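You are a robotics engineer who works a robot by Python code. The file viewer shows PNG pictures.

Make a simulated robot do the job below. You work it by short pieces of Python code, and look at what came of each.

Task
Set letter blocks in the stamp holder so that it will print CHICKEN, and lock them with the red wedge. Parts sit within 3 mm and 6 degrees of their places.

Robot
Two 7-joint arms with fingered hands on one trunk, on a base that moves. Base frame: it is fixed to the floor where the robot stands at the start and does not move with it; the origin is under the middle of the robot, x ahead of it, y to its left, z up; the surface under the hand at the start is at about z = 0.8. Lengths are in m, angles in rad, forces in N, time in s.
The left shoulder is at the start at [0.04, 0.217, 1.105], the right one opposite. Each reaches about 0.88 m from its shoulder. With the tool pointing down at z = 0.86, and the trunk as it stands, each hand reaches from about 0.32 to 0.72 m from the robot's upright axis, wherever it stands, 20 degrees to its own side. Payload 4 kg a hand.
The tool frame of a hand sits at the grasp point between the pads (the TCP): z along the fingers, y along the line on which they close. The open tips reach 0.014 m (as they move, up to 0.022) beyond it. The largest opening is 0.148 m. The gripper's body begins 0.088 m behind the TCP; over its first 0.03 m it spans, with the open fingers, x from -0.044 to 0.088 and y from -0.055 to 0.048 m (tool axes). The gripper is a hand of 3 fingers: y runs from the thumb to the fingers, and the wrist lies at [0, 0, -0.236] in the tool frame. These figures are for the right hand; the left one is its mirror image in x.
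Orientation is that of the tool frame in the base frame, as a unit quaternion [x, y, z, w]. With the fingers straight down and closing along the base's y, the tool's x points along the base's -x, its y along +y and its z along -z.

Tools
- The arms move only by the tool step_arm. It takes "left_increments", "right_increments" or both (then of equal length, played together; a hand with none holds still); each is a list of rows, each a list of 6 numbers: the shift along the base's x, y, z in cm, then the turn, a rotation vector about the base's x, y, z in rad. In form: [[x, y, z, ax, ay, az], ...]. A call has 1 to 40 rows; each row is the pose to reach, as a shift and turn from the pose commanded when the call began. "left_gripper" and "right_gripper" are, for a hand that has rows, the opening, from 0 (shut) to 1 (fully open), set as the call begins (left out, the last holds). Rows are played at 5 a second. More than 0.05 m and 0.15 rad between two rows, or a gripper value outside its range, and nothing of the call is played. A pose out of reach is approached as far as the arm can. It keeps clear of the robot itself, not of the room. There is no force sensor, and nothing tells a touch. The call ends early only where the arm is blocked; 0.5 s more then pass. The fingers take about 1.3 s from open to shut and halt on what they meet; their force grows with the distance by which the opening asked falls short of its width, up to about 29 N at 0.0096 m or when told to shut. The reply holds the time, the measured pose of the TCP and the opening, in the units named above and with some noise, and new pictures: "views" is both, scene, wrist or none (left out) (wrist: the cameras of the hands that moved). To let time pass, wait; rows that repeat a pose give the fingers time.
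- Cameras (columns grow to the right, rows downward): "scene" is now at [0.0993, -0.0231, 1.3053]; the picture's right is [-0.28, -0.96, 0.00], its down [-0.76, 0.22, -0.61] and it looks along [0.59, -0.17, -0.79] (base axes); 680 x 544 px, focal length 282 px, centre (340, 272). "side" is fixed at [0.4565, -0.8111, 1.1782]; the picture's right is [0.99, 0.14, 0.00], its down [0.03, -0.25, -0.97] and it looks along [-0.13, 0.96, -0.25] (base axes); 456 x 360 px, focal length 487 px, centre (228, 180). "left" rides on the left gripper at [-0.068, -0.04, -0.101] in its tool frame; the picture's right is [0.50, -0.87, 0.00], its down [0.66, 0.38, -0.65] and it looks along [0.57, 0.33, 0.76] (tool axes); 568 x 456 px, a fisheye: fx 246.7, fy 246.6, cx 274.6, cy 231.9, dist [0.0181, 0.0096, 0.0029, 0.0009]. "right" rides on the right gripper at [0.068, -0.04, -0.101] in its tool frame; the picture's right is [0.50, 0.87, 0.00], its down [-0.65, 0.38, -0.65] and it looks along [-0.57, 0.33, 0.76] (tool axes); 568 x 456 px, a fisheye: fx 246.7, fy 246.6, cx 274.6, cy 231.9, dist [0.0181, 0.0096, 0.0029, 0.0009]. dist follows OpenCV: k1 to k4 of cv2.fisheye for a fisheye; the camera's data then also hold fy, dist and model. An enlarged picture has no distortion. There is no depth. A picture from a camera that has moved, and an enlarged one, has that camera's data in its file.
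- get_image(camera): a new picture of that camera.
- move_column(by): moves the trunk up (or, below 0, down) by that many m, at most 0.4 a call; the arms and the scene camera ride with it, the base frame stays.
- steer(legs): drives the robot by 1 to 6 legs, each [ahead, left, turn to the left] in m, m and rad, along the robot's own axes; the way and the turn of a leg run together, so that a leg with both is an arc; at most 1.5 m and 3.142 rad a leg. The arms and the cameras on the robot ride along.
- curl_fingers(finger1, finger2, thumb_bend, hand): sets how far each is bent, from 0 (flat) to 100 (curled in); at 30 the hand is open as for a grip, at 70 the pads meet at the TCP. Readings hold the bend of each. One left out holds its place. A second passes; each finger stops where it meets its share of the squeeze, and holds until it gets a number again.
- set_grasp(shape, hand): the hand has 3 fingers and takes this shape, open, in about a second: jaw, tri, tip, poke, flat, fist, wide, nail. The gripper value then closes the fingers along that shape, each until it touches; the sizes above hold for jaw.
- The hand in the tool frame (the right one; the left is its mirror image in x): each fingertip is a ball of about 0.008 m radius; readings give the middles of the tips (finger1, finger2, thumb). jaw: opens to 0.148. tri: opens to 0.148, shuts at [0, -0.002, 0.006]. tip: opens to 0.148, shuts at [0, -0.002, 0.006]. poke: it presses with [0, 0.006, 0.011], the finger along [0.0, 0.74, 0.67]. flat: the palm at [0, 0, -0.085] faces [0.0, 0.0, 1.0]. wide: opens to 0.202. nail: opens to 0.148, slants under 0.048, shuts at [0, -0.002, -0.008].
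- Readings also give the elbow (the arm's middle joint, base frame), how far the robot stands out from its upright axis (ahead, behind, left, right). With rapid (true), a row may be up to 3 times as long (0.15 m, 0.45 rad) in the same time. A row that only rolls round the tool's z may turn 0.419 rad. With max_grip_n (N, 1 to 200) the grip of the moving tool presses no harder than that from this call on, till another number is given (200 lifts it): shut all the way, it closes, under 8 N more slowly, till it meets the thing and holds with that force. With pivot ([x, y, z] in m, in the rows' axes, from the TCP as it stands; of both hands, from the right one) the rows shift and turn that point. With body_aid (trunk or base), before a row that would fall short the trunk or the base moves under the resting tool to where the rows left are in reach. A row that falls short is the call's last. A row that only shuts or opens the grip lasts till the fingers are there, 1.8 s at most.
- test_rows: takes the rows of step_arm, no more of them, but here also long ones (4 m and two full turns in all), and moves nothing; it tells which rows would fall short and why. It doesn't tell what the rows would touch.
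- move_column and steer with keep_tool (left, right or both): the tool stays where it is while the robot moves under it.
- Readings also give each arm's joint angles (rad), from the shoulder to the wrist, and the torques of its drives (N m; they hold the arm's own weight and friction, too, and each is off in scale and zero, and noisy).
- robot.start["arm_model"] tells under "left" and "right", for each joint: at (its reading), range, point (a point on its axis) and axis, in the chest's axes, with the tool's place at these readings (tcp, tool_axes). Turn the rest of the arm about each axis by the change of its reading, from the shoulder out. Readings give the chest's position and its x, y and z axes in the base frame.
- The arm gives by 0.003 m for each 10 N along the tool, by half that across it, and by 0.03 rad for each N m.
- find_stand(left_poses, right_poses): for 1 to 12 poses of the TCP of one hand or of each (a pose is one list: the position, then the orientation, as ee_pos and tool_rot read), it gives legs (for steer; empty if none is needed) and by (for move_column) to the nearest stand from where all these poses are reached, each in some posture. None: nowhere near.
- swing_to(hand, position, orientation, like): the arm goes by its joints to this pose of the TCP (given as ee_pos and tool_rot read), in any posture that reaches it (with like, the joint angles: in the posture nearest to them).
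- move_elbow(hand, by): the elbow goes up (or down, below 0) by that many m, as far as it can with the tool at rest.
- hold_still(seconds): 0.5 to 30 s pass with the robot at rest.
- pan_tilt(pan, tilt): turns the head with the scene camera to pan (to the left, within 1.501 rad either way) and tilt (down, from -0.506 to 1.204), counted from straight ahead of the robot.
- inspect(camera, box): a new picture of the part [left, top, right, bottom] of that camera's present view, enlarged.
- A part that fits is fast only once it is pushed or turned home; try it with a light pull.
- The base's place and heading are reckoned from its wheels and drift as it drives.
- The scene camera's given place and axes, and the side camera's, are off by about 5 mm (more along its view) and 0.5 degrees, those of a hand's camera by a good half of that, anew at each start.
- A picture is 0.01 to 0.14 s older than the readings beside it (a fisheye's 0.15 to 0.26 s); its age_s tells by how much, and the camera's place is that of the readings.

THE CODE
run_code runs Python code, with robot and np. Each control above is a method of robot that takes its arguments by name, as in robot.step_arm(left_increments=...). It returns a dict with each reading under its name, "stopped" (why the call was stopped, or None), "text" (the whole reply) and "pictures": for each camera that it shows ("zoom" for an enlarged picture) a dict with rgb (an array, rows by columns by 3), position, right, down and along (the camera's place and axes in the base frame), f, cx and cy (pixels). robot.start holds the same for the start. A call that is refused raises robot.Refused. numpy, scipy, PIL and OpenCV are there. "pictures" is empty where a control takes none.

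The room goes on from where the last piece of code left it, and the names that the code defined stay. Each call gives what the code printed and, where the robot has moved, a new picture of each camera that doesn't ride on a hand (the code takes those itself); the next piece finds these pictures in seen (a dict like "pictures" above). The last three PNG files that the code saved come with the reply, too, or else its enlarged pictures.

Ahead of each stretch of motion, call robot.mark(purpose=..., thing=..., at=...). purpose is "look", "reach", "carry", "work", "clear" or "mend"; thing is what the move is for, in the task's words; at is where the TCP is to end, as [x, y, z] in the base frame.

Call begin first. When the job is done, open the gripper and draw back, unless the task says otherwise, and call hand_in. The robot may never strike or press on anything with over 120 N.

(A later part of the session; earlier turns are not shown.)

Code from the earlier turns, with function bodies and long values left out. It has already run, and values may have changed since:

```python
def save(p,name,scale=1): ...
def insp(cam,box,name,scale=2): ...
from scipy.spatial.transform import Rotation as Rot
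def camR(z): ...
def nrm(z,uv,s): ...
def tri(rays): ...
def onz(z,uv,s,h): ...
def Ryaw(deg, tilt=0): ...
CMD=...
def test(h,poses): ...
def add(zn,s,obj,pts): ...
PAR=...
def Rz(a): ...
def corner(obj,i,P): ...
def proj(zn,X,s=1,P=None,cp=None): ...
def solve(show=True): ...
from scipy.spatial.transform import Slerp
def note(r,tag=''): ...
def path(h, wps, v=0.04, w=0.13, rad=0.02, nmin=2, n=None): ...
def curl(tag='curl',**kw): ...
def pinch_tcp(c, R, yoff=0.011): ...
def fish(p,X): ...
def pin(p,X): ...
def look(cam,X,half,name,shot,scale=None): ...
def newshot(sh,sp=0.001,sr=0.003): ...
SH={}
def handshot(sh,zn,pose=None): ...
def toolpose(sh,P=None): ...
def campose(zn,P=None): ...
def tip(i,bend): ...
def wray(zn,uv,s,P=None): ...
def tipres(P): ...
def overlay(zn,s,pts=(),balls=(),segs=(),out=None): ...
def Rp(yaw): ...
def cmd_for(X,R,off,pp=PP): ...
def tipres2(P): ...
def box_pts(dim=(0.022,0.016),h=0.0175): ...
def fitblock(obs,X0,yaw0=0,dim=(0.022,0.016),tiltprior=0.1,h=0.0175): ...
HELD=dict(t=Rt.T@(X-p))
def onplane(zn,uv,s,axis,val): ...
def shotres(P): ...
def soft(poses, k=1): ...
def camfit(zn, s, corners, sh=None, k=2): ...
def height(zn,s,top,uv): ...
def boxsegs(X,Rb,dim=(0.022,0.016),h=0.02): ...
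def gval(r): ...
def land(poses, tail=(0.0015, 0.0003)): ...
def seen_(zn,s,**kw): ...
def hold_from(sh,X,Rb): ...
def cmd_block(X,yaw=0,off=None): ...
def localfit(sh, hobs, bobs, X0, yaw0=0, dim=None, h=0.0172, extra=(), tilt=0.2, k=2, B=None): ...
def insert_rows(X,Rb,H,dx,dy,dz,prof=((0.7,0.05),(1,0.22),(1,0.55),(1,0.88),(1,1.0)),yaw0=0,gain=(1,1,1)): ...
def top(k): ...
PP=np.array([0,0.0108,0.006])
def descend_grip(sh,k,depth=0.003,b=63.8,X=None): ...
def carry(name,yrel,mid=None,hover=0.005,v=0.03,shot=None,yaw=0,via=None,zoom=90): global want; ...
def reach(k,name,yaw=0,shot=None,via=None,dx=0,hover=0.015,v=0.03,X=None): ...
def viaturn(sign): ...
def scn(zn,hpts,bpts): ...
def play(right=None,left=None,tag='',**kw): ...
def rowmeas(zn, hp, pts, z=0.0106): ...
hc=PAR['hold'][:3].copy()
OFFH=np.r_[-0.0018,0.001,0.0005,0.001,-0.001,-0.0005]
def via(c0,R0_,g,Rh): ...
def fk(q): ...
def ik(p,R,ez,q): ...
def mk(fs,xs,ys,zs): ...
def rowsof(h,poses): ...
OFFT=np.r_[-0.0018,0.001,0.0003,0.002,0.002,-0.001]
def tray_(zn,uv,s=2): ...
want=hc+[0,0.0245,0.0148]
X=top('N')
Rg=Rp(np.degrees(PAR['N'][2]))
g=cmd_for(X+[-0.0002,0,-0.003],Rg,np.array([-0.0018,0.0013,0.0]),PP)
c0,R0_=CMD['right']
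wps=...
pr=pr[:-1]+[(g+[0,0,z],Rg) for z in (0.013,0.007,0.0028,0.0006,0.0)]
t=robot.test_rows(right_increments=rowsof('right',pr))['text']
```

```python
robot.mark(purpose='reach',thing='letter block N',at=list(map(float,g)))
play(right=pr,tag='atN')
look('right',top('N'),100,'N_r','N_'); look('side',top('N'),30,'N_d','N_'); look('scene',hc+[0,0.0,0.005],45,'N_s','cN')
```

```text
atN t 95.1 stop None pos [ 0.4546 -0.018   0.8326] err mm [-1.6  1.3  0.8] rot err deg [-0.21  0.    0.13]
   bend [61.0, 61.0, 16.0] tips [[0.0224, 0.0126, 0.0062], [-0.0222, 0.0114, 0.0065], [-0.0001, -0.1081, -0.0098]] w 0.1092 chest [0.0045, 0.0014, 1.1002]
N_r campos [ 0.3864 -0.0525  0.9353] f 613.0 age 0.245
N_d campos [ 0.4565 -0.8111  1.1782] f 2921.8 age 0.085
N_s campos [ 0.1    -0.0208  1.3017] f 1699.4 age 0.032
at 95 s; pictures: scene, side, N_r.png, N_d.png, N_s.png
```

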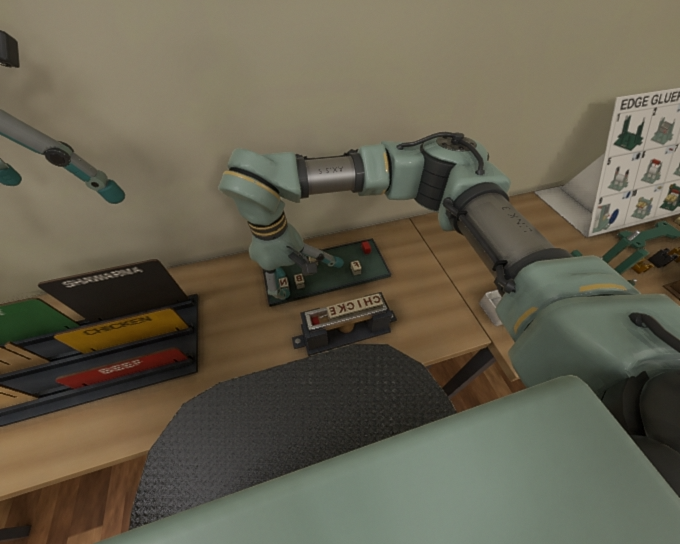

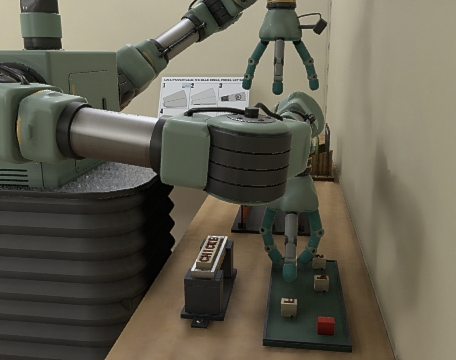

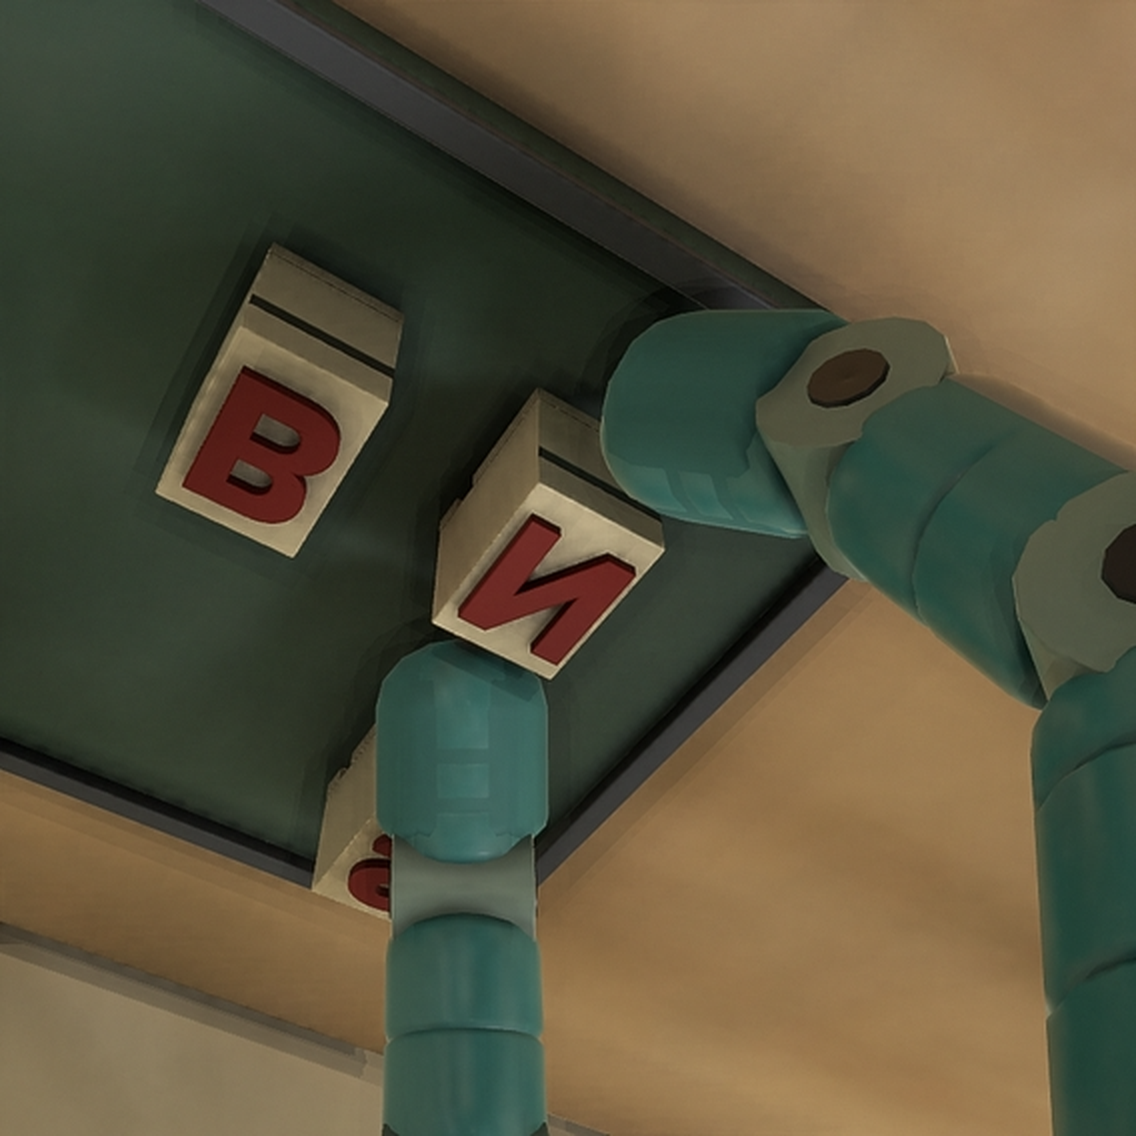

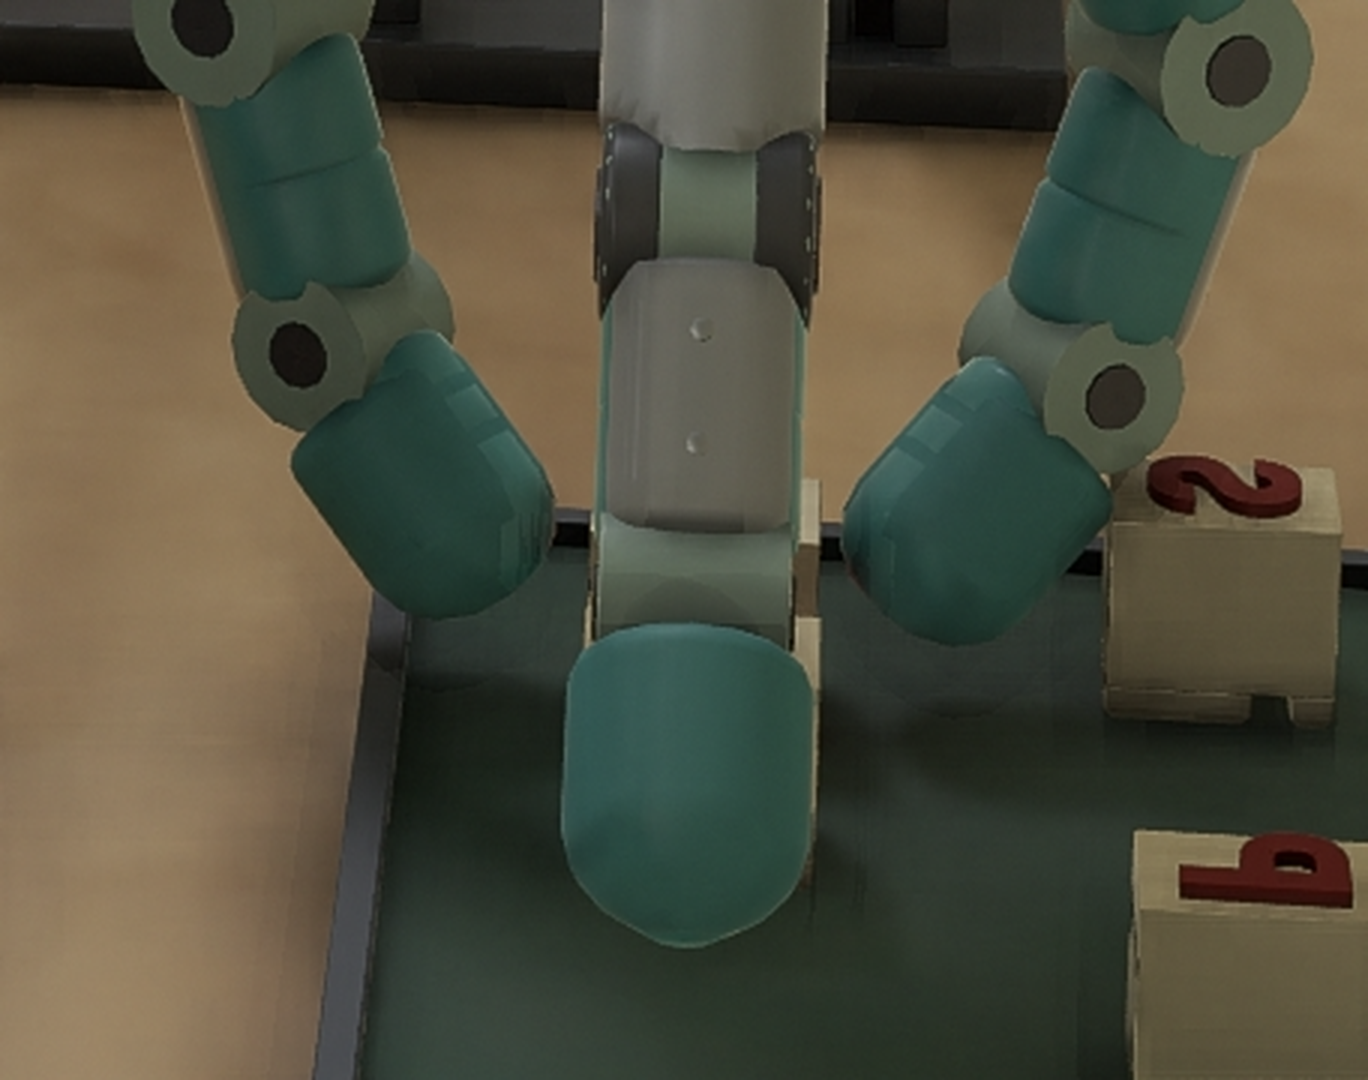

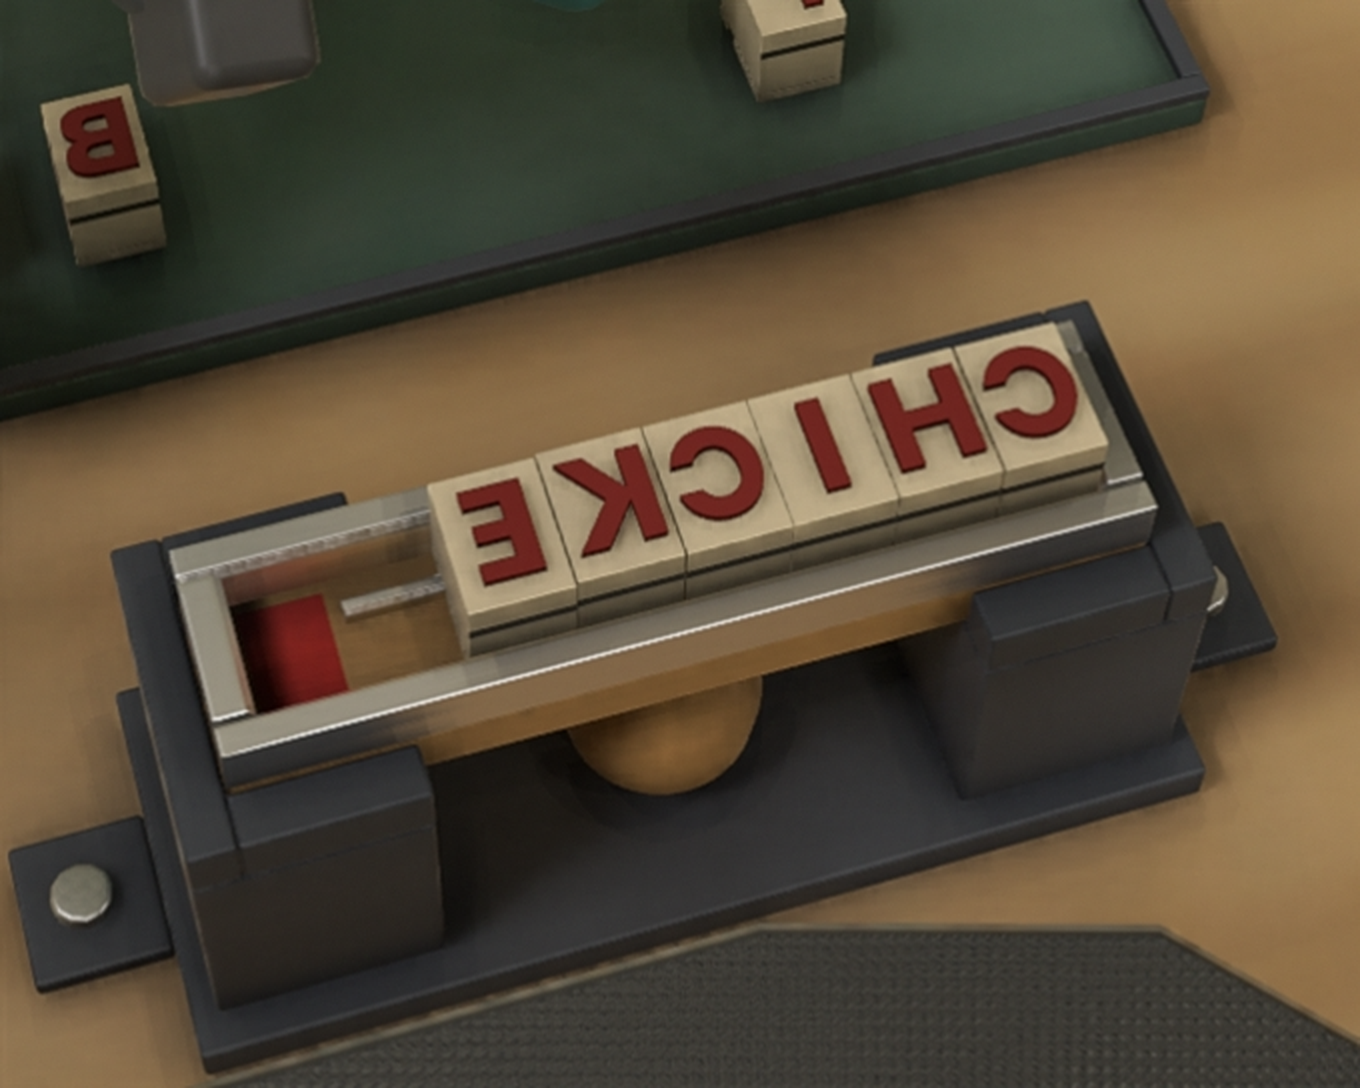

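```python
camfit('N_r',2,{('B',0):(293,558),('B',1):(157,492),('B',2):(238,325),('B',3):(389,406),('N',0):(551,679),('N',1):(432,622),('N',2):(539,482),('N',3):(664,549),('S',1):(312,888)},k=1)
p,Rt=toolpose('N_'); print('N top in tool',(Rt.T@(top('N')-p)*1000).round(2),'pinch minus top',((p+Rt@PP-top('N'))*1000).round(2))
rowmeas('N_s',{0:(169,551),1:(1073,321),2:(1157,507),3:(222,758)},dict(EFL=(428,484),ENL=(468,616),EFR=(535,457),ENR=(575,588),KFR=(640,428),CFR=(746,401),IFR=(850,374),HFR=(953,349),C1FR=(1055,323),C1NR=(1109,446)))
```

```text
shot N_ [-0.0018  0.002   0.0018 -0.003   0.0009  0.0019] res [ 1. -0. -1.  1.  2.  1.  0. -2.  0.  0. -0.  1. -1. -0.  1. -0. -1.  1.]
N top in tool [-0.27 10.03  4.77] pinch minus top [-0.27  0.7  -1.27]
holder shift [ 0.1344 -0.1986 -3.4164] res [ 1.  0. -2.  0.  0.  1.  0. -1.]
EFL [11.1 32.6]; ENL [-11.1  32.7]; EFR [11.  16.6]; ENR [-11.1  17.2]; KFR [11.4  0.6]; CFR [ 11.4 -15.6]; IFR [ 11.4 -31.7]; HFR [ 11.2 -47.7]; C1FR [ 11.2 -63.9]; C1NR [-10.9 -63.6];
at 95 s; pictures: none, as the robot has not moved
```

```python
c0,R0_=CMD['right']
play(right=[(c0+[0,-0.0008,-0.0008],R0_),(c0+[0,-0.0009,-0.001],R0_)],tag='atN2')
curl(finger1=63.9,finger2=63.9)
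look('right',top('N'),100,'O_r','O_'); look('side',top('N'),30,'O_d','O_')
```

```text
atN2 t 95.8 stop None pos [ 0.4548 -0.0189  0.8313] err mm [-1.4  1.3  0.5] rot err deg [-0.21  0.    0.13]
   bend [61.0, 61.0, 17.0] tips [[0.0224, 0.0126, 0.0062], [-0.0222, 0.0114, 0.0065], [-0.0001, -0.1081, -0.0098]] w 0.1092 chest [0.0045, 0.0014, 1.1002]
curl t 96.7 stop None pos [ 0.4544 -0.0184  0.8314] err mm [-1.8  1.8  0.6] rot err deg [-0.21  0.    0.13]
   bend [63.0, 63.0, 17.0] tips [[0.0197, 0.0104, 0.0056], [-0.0184, 0.0097, 0.0065], [-0.0001, -0.1081, -0.0098]] w 0.1075 chest [0.0045, 0.0015, 1.1002]
O_r campos [ 0.3858 -0.053   0.9352] f 612.0 age 0.252
O_d campos [ 0.4565 -0.8111  1.1782] f 2921.8 age 0.092
at 97 s; pictures: scene, side, O_r.png, O_d.png
```

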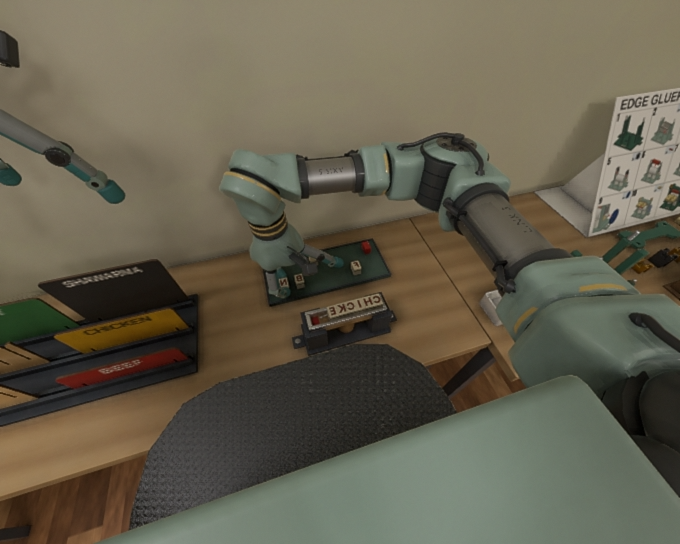

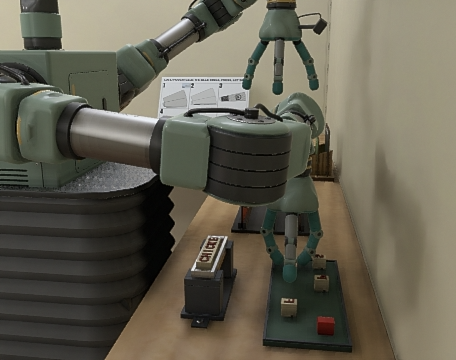

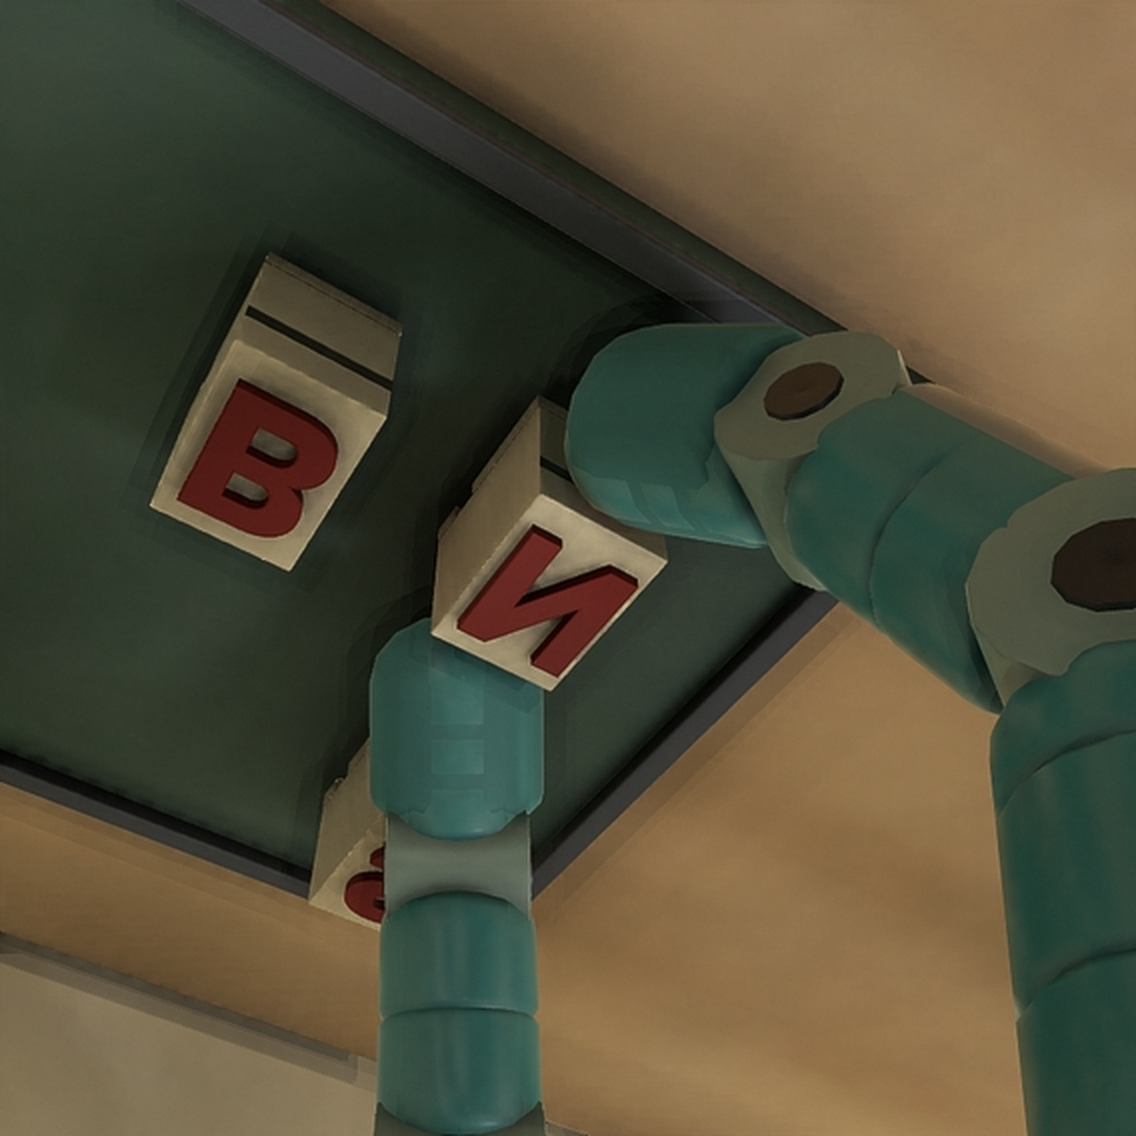

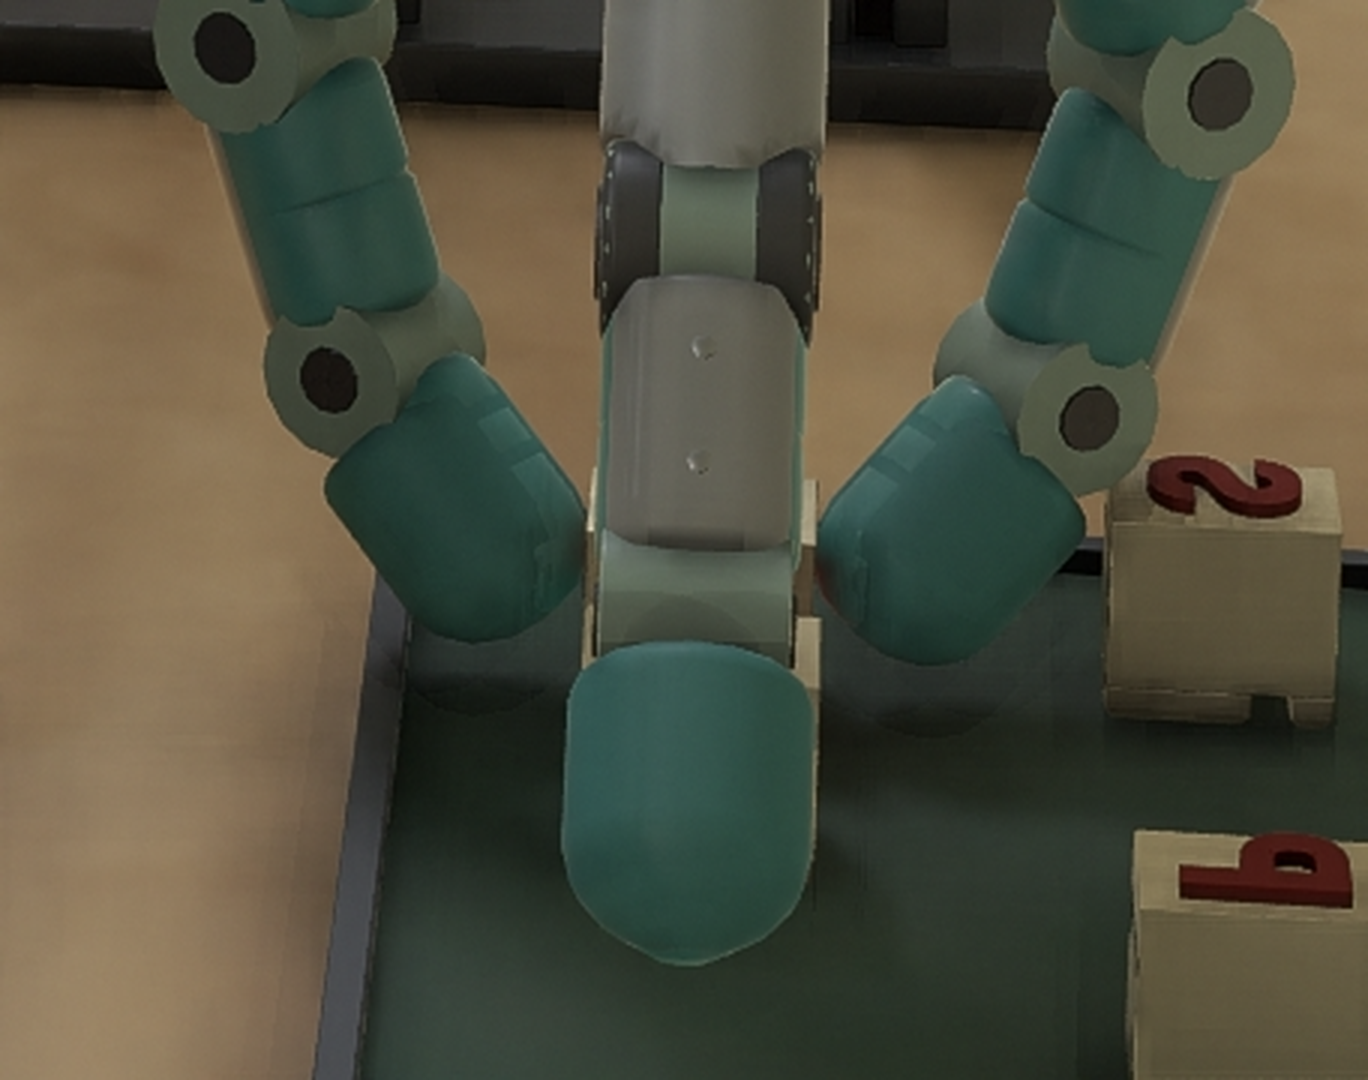

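```python
camfit('O_r',2,{('B',0):(290,571),('B',1):(150,505),('B',2):(233,337),('B',3):(387,418),('S',1):(309,901),('N',0):(551,691),('N',1):(431,634),('N',2):(541,493),('N',3):(667,561)},k=1)
hold_from('O_',top('N'),Rot.from_rotvec([0,0,PAR['N'][2]])); print(HELD['t']*1000)
carry('letter block N',0.043,shot='P_')
```

```text
shot O_ [-0.0018  0.0022 -0.0001 -0.0032  0.001   0.    ] res [ 1. -1.  1.  0.  3.  0.  0. -2. -1.  0.  0.  1. -1.  1. -3.  1.  0.  0.]
[-0.2086 10.5892  1.8722]
12 every row is in reach
right fingertips at the last pose, as now bent (base frame): [[0.311, -0.06, 0.878], [0.349, -0.059, 0.878], [0.33, -0.178, 0.901]]
hover t 99.4 stop None pos [ 0.3308 -0.0695  0.898 ] err mm [-0.5  2.  -0.3] rot err deg [ 0.04 -0.   -0.15]
   bend [63.0, 63.0, 17.0] tips [[0.0197, 0.0104, 0.0056], [-0.0195, 0.0106, 0.0062], [-0.0001, -0.1081, -0.0098]] w 0.1075 chest [0.0048, 0.0003, 1.0992]
P__r campos [ 0.261  -0.104   1.0035] f 693.2 age 0.23
P__d campos [ 0.4565 -0.8111  1.1782] f 2921.8 age 0.07
P__s campos [ 0.0997 -0.021   1.2993] f 2560.5 age 0.051
at 99 s; pictures: scene, side, P__r.png, P__d.png, P__s.png
```

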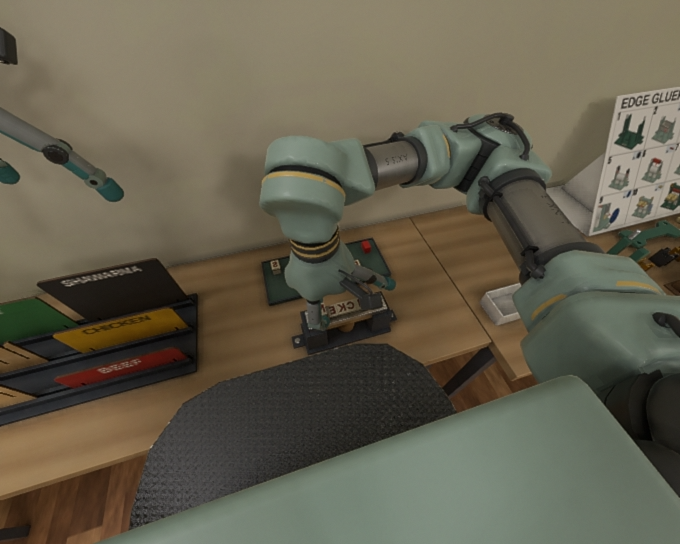

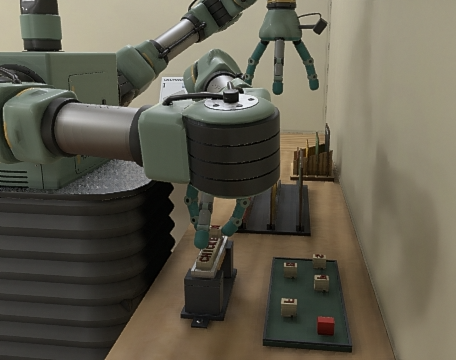

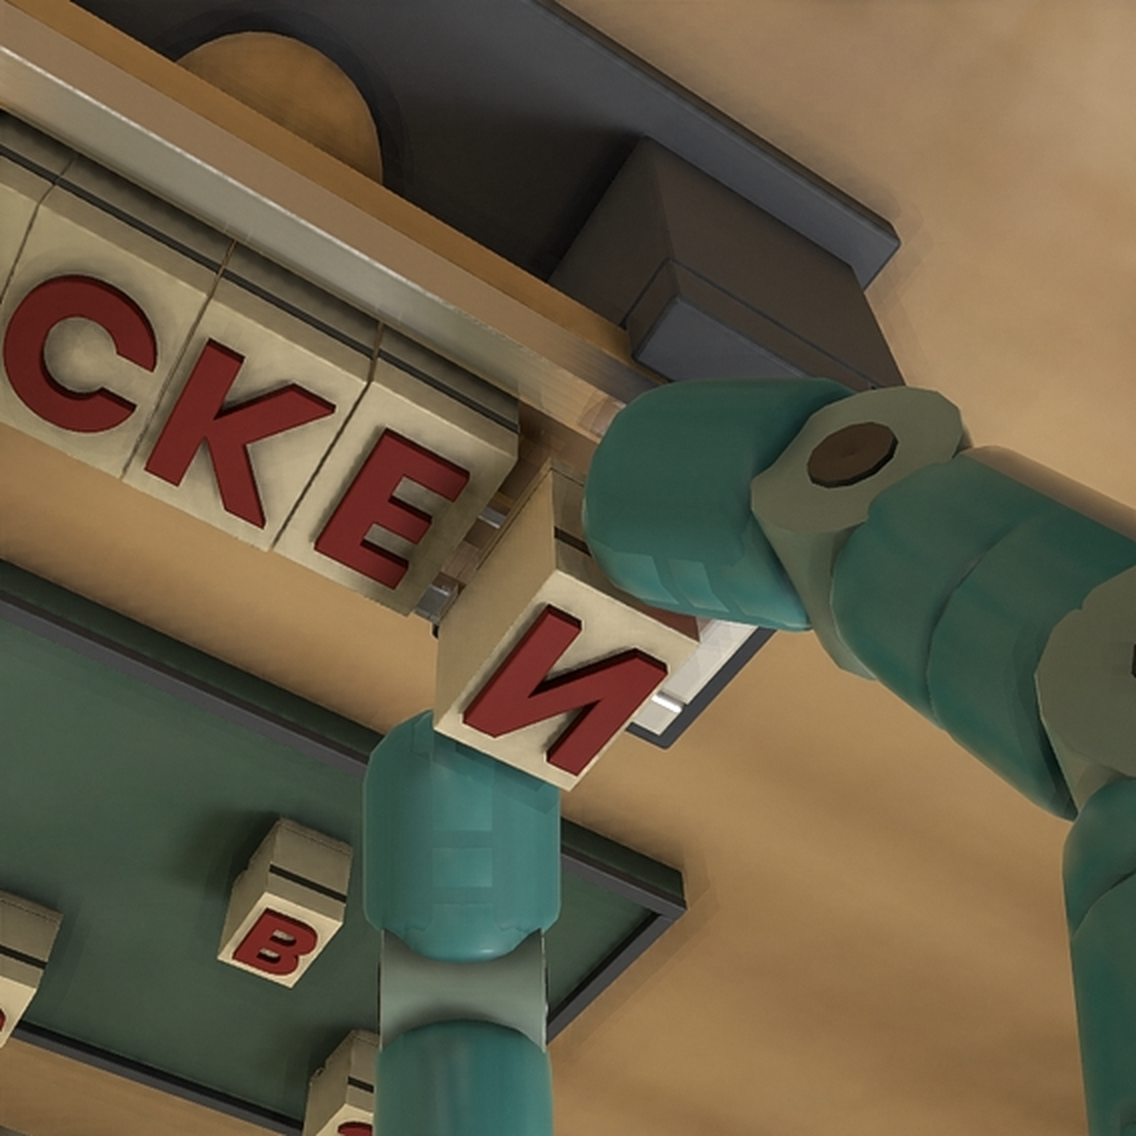

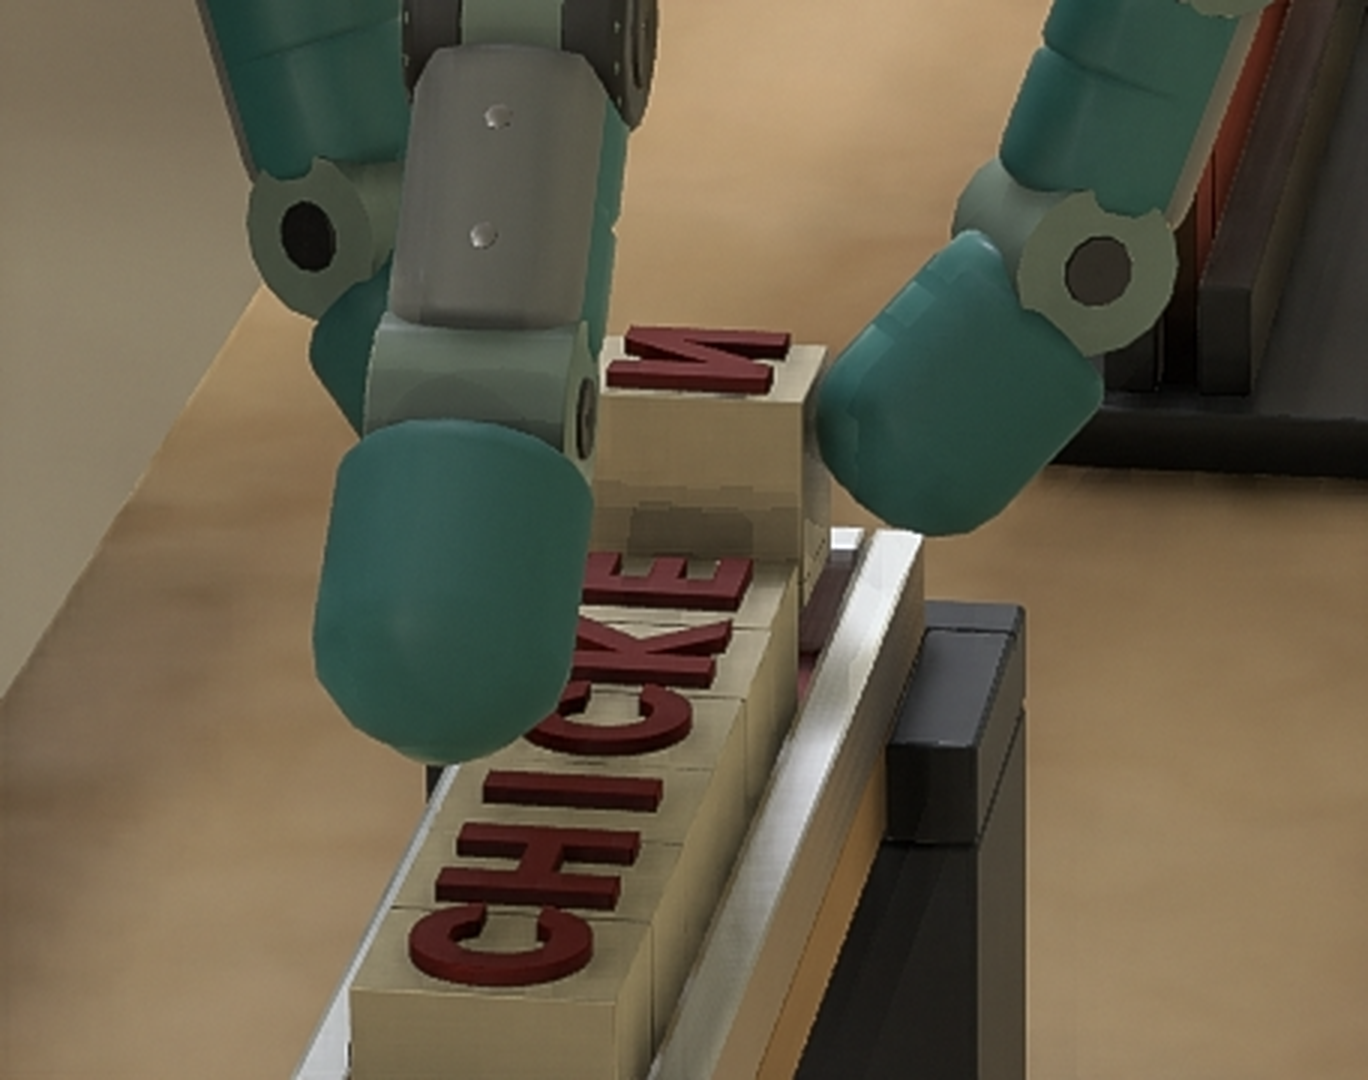

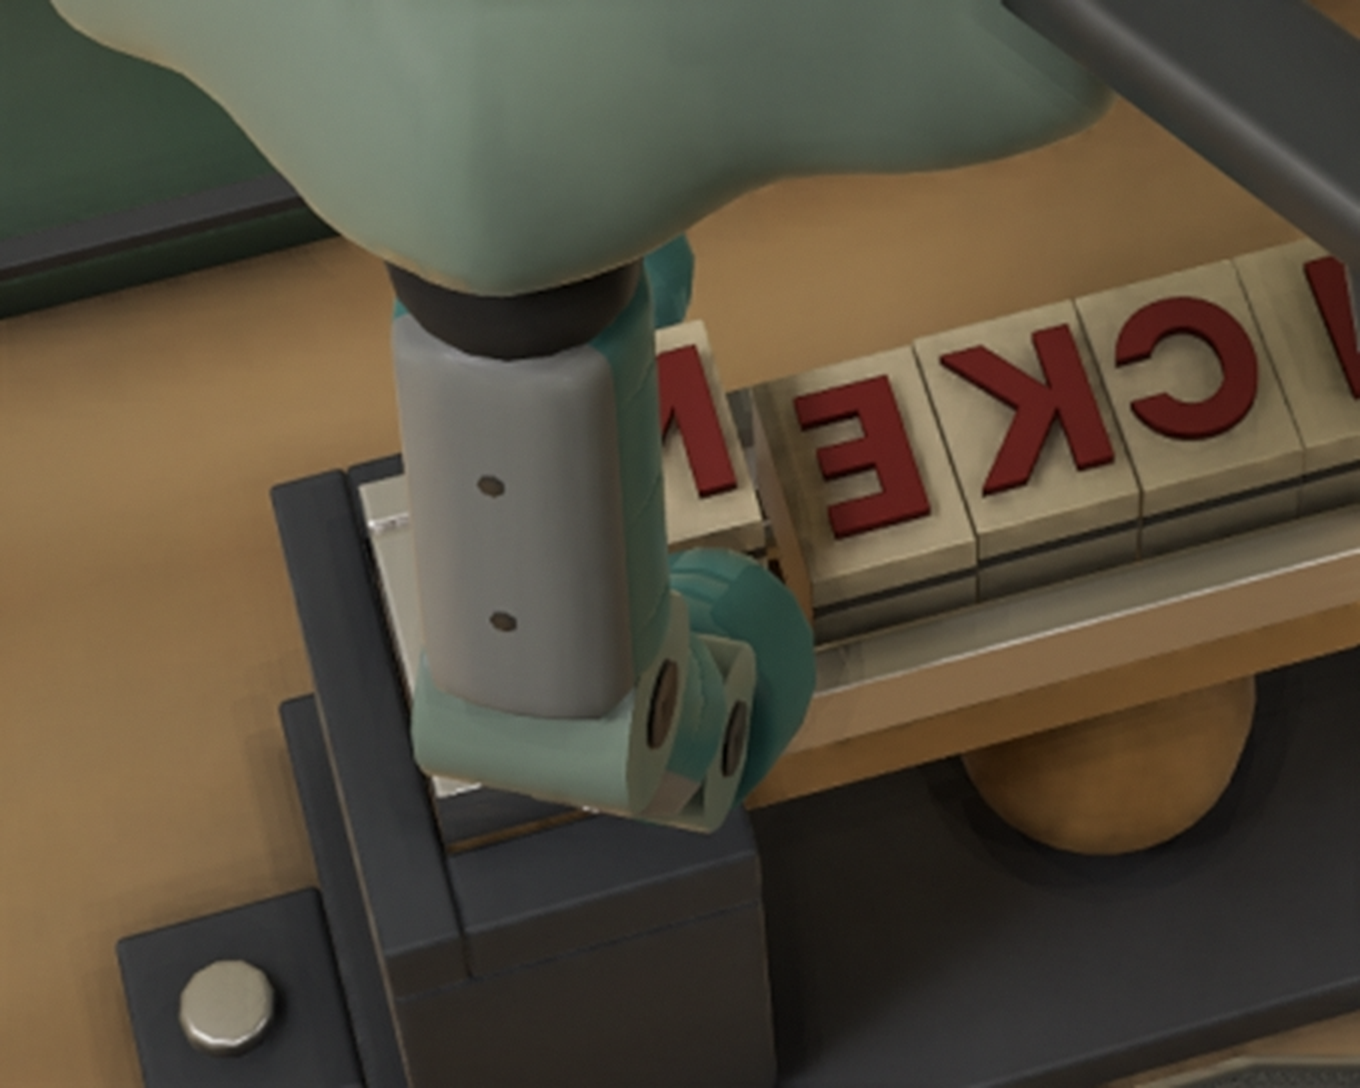

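```python
sc=scn('P__s',{0:(360,486),3:(437,798)},{1:(703,321),2:(762,522)})
X,Rb,H,rel,foot=localfit('P_',[('P__r',2,{0:(662,734)}),('P__d',3,{0:(922,535)})],[('P__r',2,{0:(570,792),1:(434,729),2:(556,570),3:(700,642),6:(552,473)}),('P__d',3,{0:(827,348),1:(804,403)}),sc],want,extra=[('P__r',2,'B',{0:(292,988),1:(219,959),2:(263,893),3:(340,922)})])
for n,uv in dict(EFL=(405,616),EFR=(274,552),ENR=(370,381),ENL=(518,459),KFR=(124,478)).items():
    print(n,(Rz(-H[3])@(onplane('P__r',uv,2,2,H[2]+0.0107)-H[:3])*1000).round(1))
for n,uv in dict(EFL=(797,563),EFR=(769,630),C1FR=(616,1000),C1NR=(351,986)).items():
    print(n,(Rz(-H[3])@(onplane('P__d',uv,3,2,H[2]+0.0107)-H[:3])*1000).round(1))
p,Rt=toolpose('P_'); print((p+Rt@PP-H[:3])*1000)
```

```text
scene shift [-2.2498  2.3846]
T [-0.0024  0.0016  0.0017  0.0029 -0.0031 -0.002 ] holder shift mm [-0.1  -0.39] yaw -0.01 res [-1.  4. -2. -3. -1.  0. -2. -0.  2. -0.  2.  2.  0. -1.  0. -1.  0. -1.  1.  1. -1. -2.  4. -2. -0. -0. -1. -0.  1.  0.]
top rel [ 0.14 44.82 24.82] foot rel [ 0.32 44.44  4.82] rot deg [-1.1 -0.5 -0.3]
in tool [-0.69 11.46  3.39]
EFL [10.3 31.9 10.7]
EFR [10.4 16.7 10.7]
ENR [-11.4  16.3  10.7]
ENL [-11.6  32.2  10.7]
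KFR [10.3  0.4 10.7]
EFL [10.8 33.8 10.7]
EFR [10.8 17.5 10.7]
C1FR [ 10.9 -62.3  10.7]
C1NR [-10.9 -62.4  10.7]
[-0.5323 44.0208 22.2502]
at 99 s; pictures: none, as the robot has not moved
```

```python
rows=insert_rows(X,Rb,H,0.0,-0.0008,0.0146-rel[2],prof=((0.7,0.15),(1,0.42),(1,0.72),(1,0.95)),gain=(0.0,0.7,0.8))
pe,Re=insert_rows(X,Rb,H,0.0,-0.0008,0.0146-rel[2],prof=((1,1.0),),gain=(0.0,0.7,0.8))[-1]
rows+= [(pe+[0,-d,0],Re) for d in (0.0010,0.0023,0.0032,0.0035)]
print(np.round(rowsof('right',rows),3))
play(right=rows,tag='insN')
want=hc+[0,0.0402,0.0146]
look('right',want-[0,0,0.004],80,'Q_r','Q_'); look('side',want-[0,0,0.006],30,'Q_d','Q_'); look('scene',want-[0,0,0.004],30,'Q_s','cQ')
```

```text
[[ 0.014 -0.056 -0.153  0.     0.004  0.003]
 [ 0.02  -0.08  -0.429  0.     0.006  0.005]
 [ 0.02  -0.08  -0.736  0.     0.006  0.005]
 [ 0.02  -0.08  -0.971  0.     0.006  0.005]
 [ 0.02  -0.18  -1.022  0.     0.006  0.005]
 [ 0.02  -0.31  -1.022  0.     0.006  0.005]
 [ 0.02  -0.4   -1.022  0.     0.006  0.005]
 [ 0.02  -0.43  -1.022  0.     0.006  0.005]]
insN t 101.3 stop None pos [ 0.3309 -0.0724  0.8885] err mm [-0.6  3.4  0.4] rot err deg [ 0.15 -0.01  0.04]
   bend [63.0, 63.0, 17.0] tips [[0.018, 0.01, 0.0056], [-0.0195, 0.0106, 0.0062], [-0.0001, -0.1081, -0.0098]] w 0.1071 chest [0.0048, 0.0003, 1.0992]
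Q_r campos [ 0.2632 -0.1087  0.9921] f 799.3 age 0.248
Q_d campos [ 0.4565 -0.8111  1.1782] f 2921.8 age 0.088
Q_s campos [ 0.0996 -0.0211  1.2993] f 2560.5 age 0.035
at 101 s; pictures: scene, side, Q_r.png, Q_d.png, Q_s.png
```

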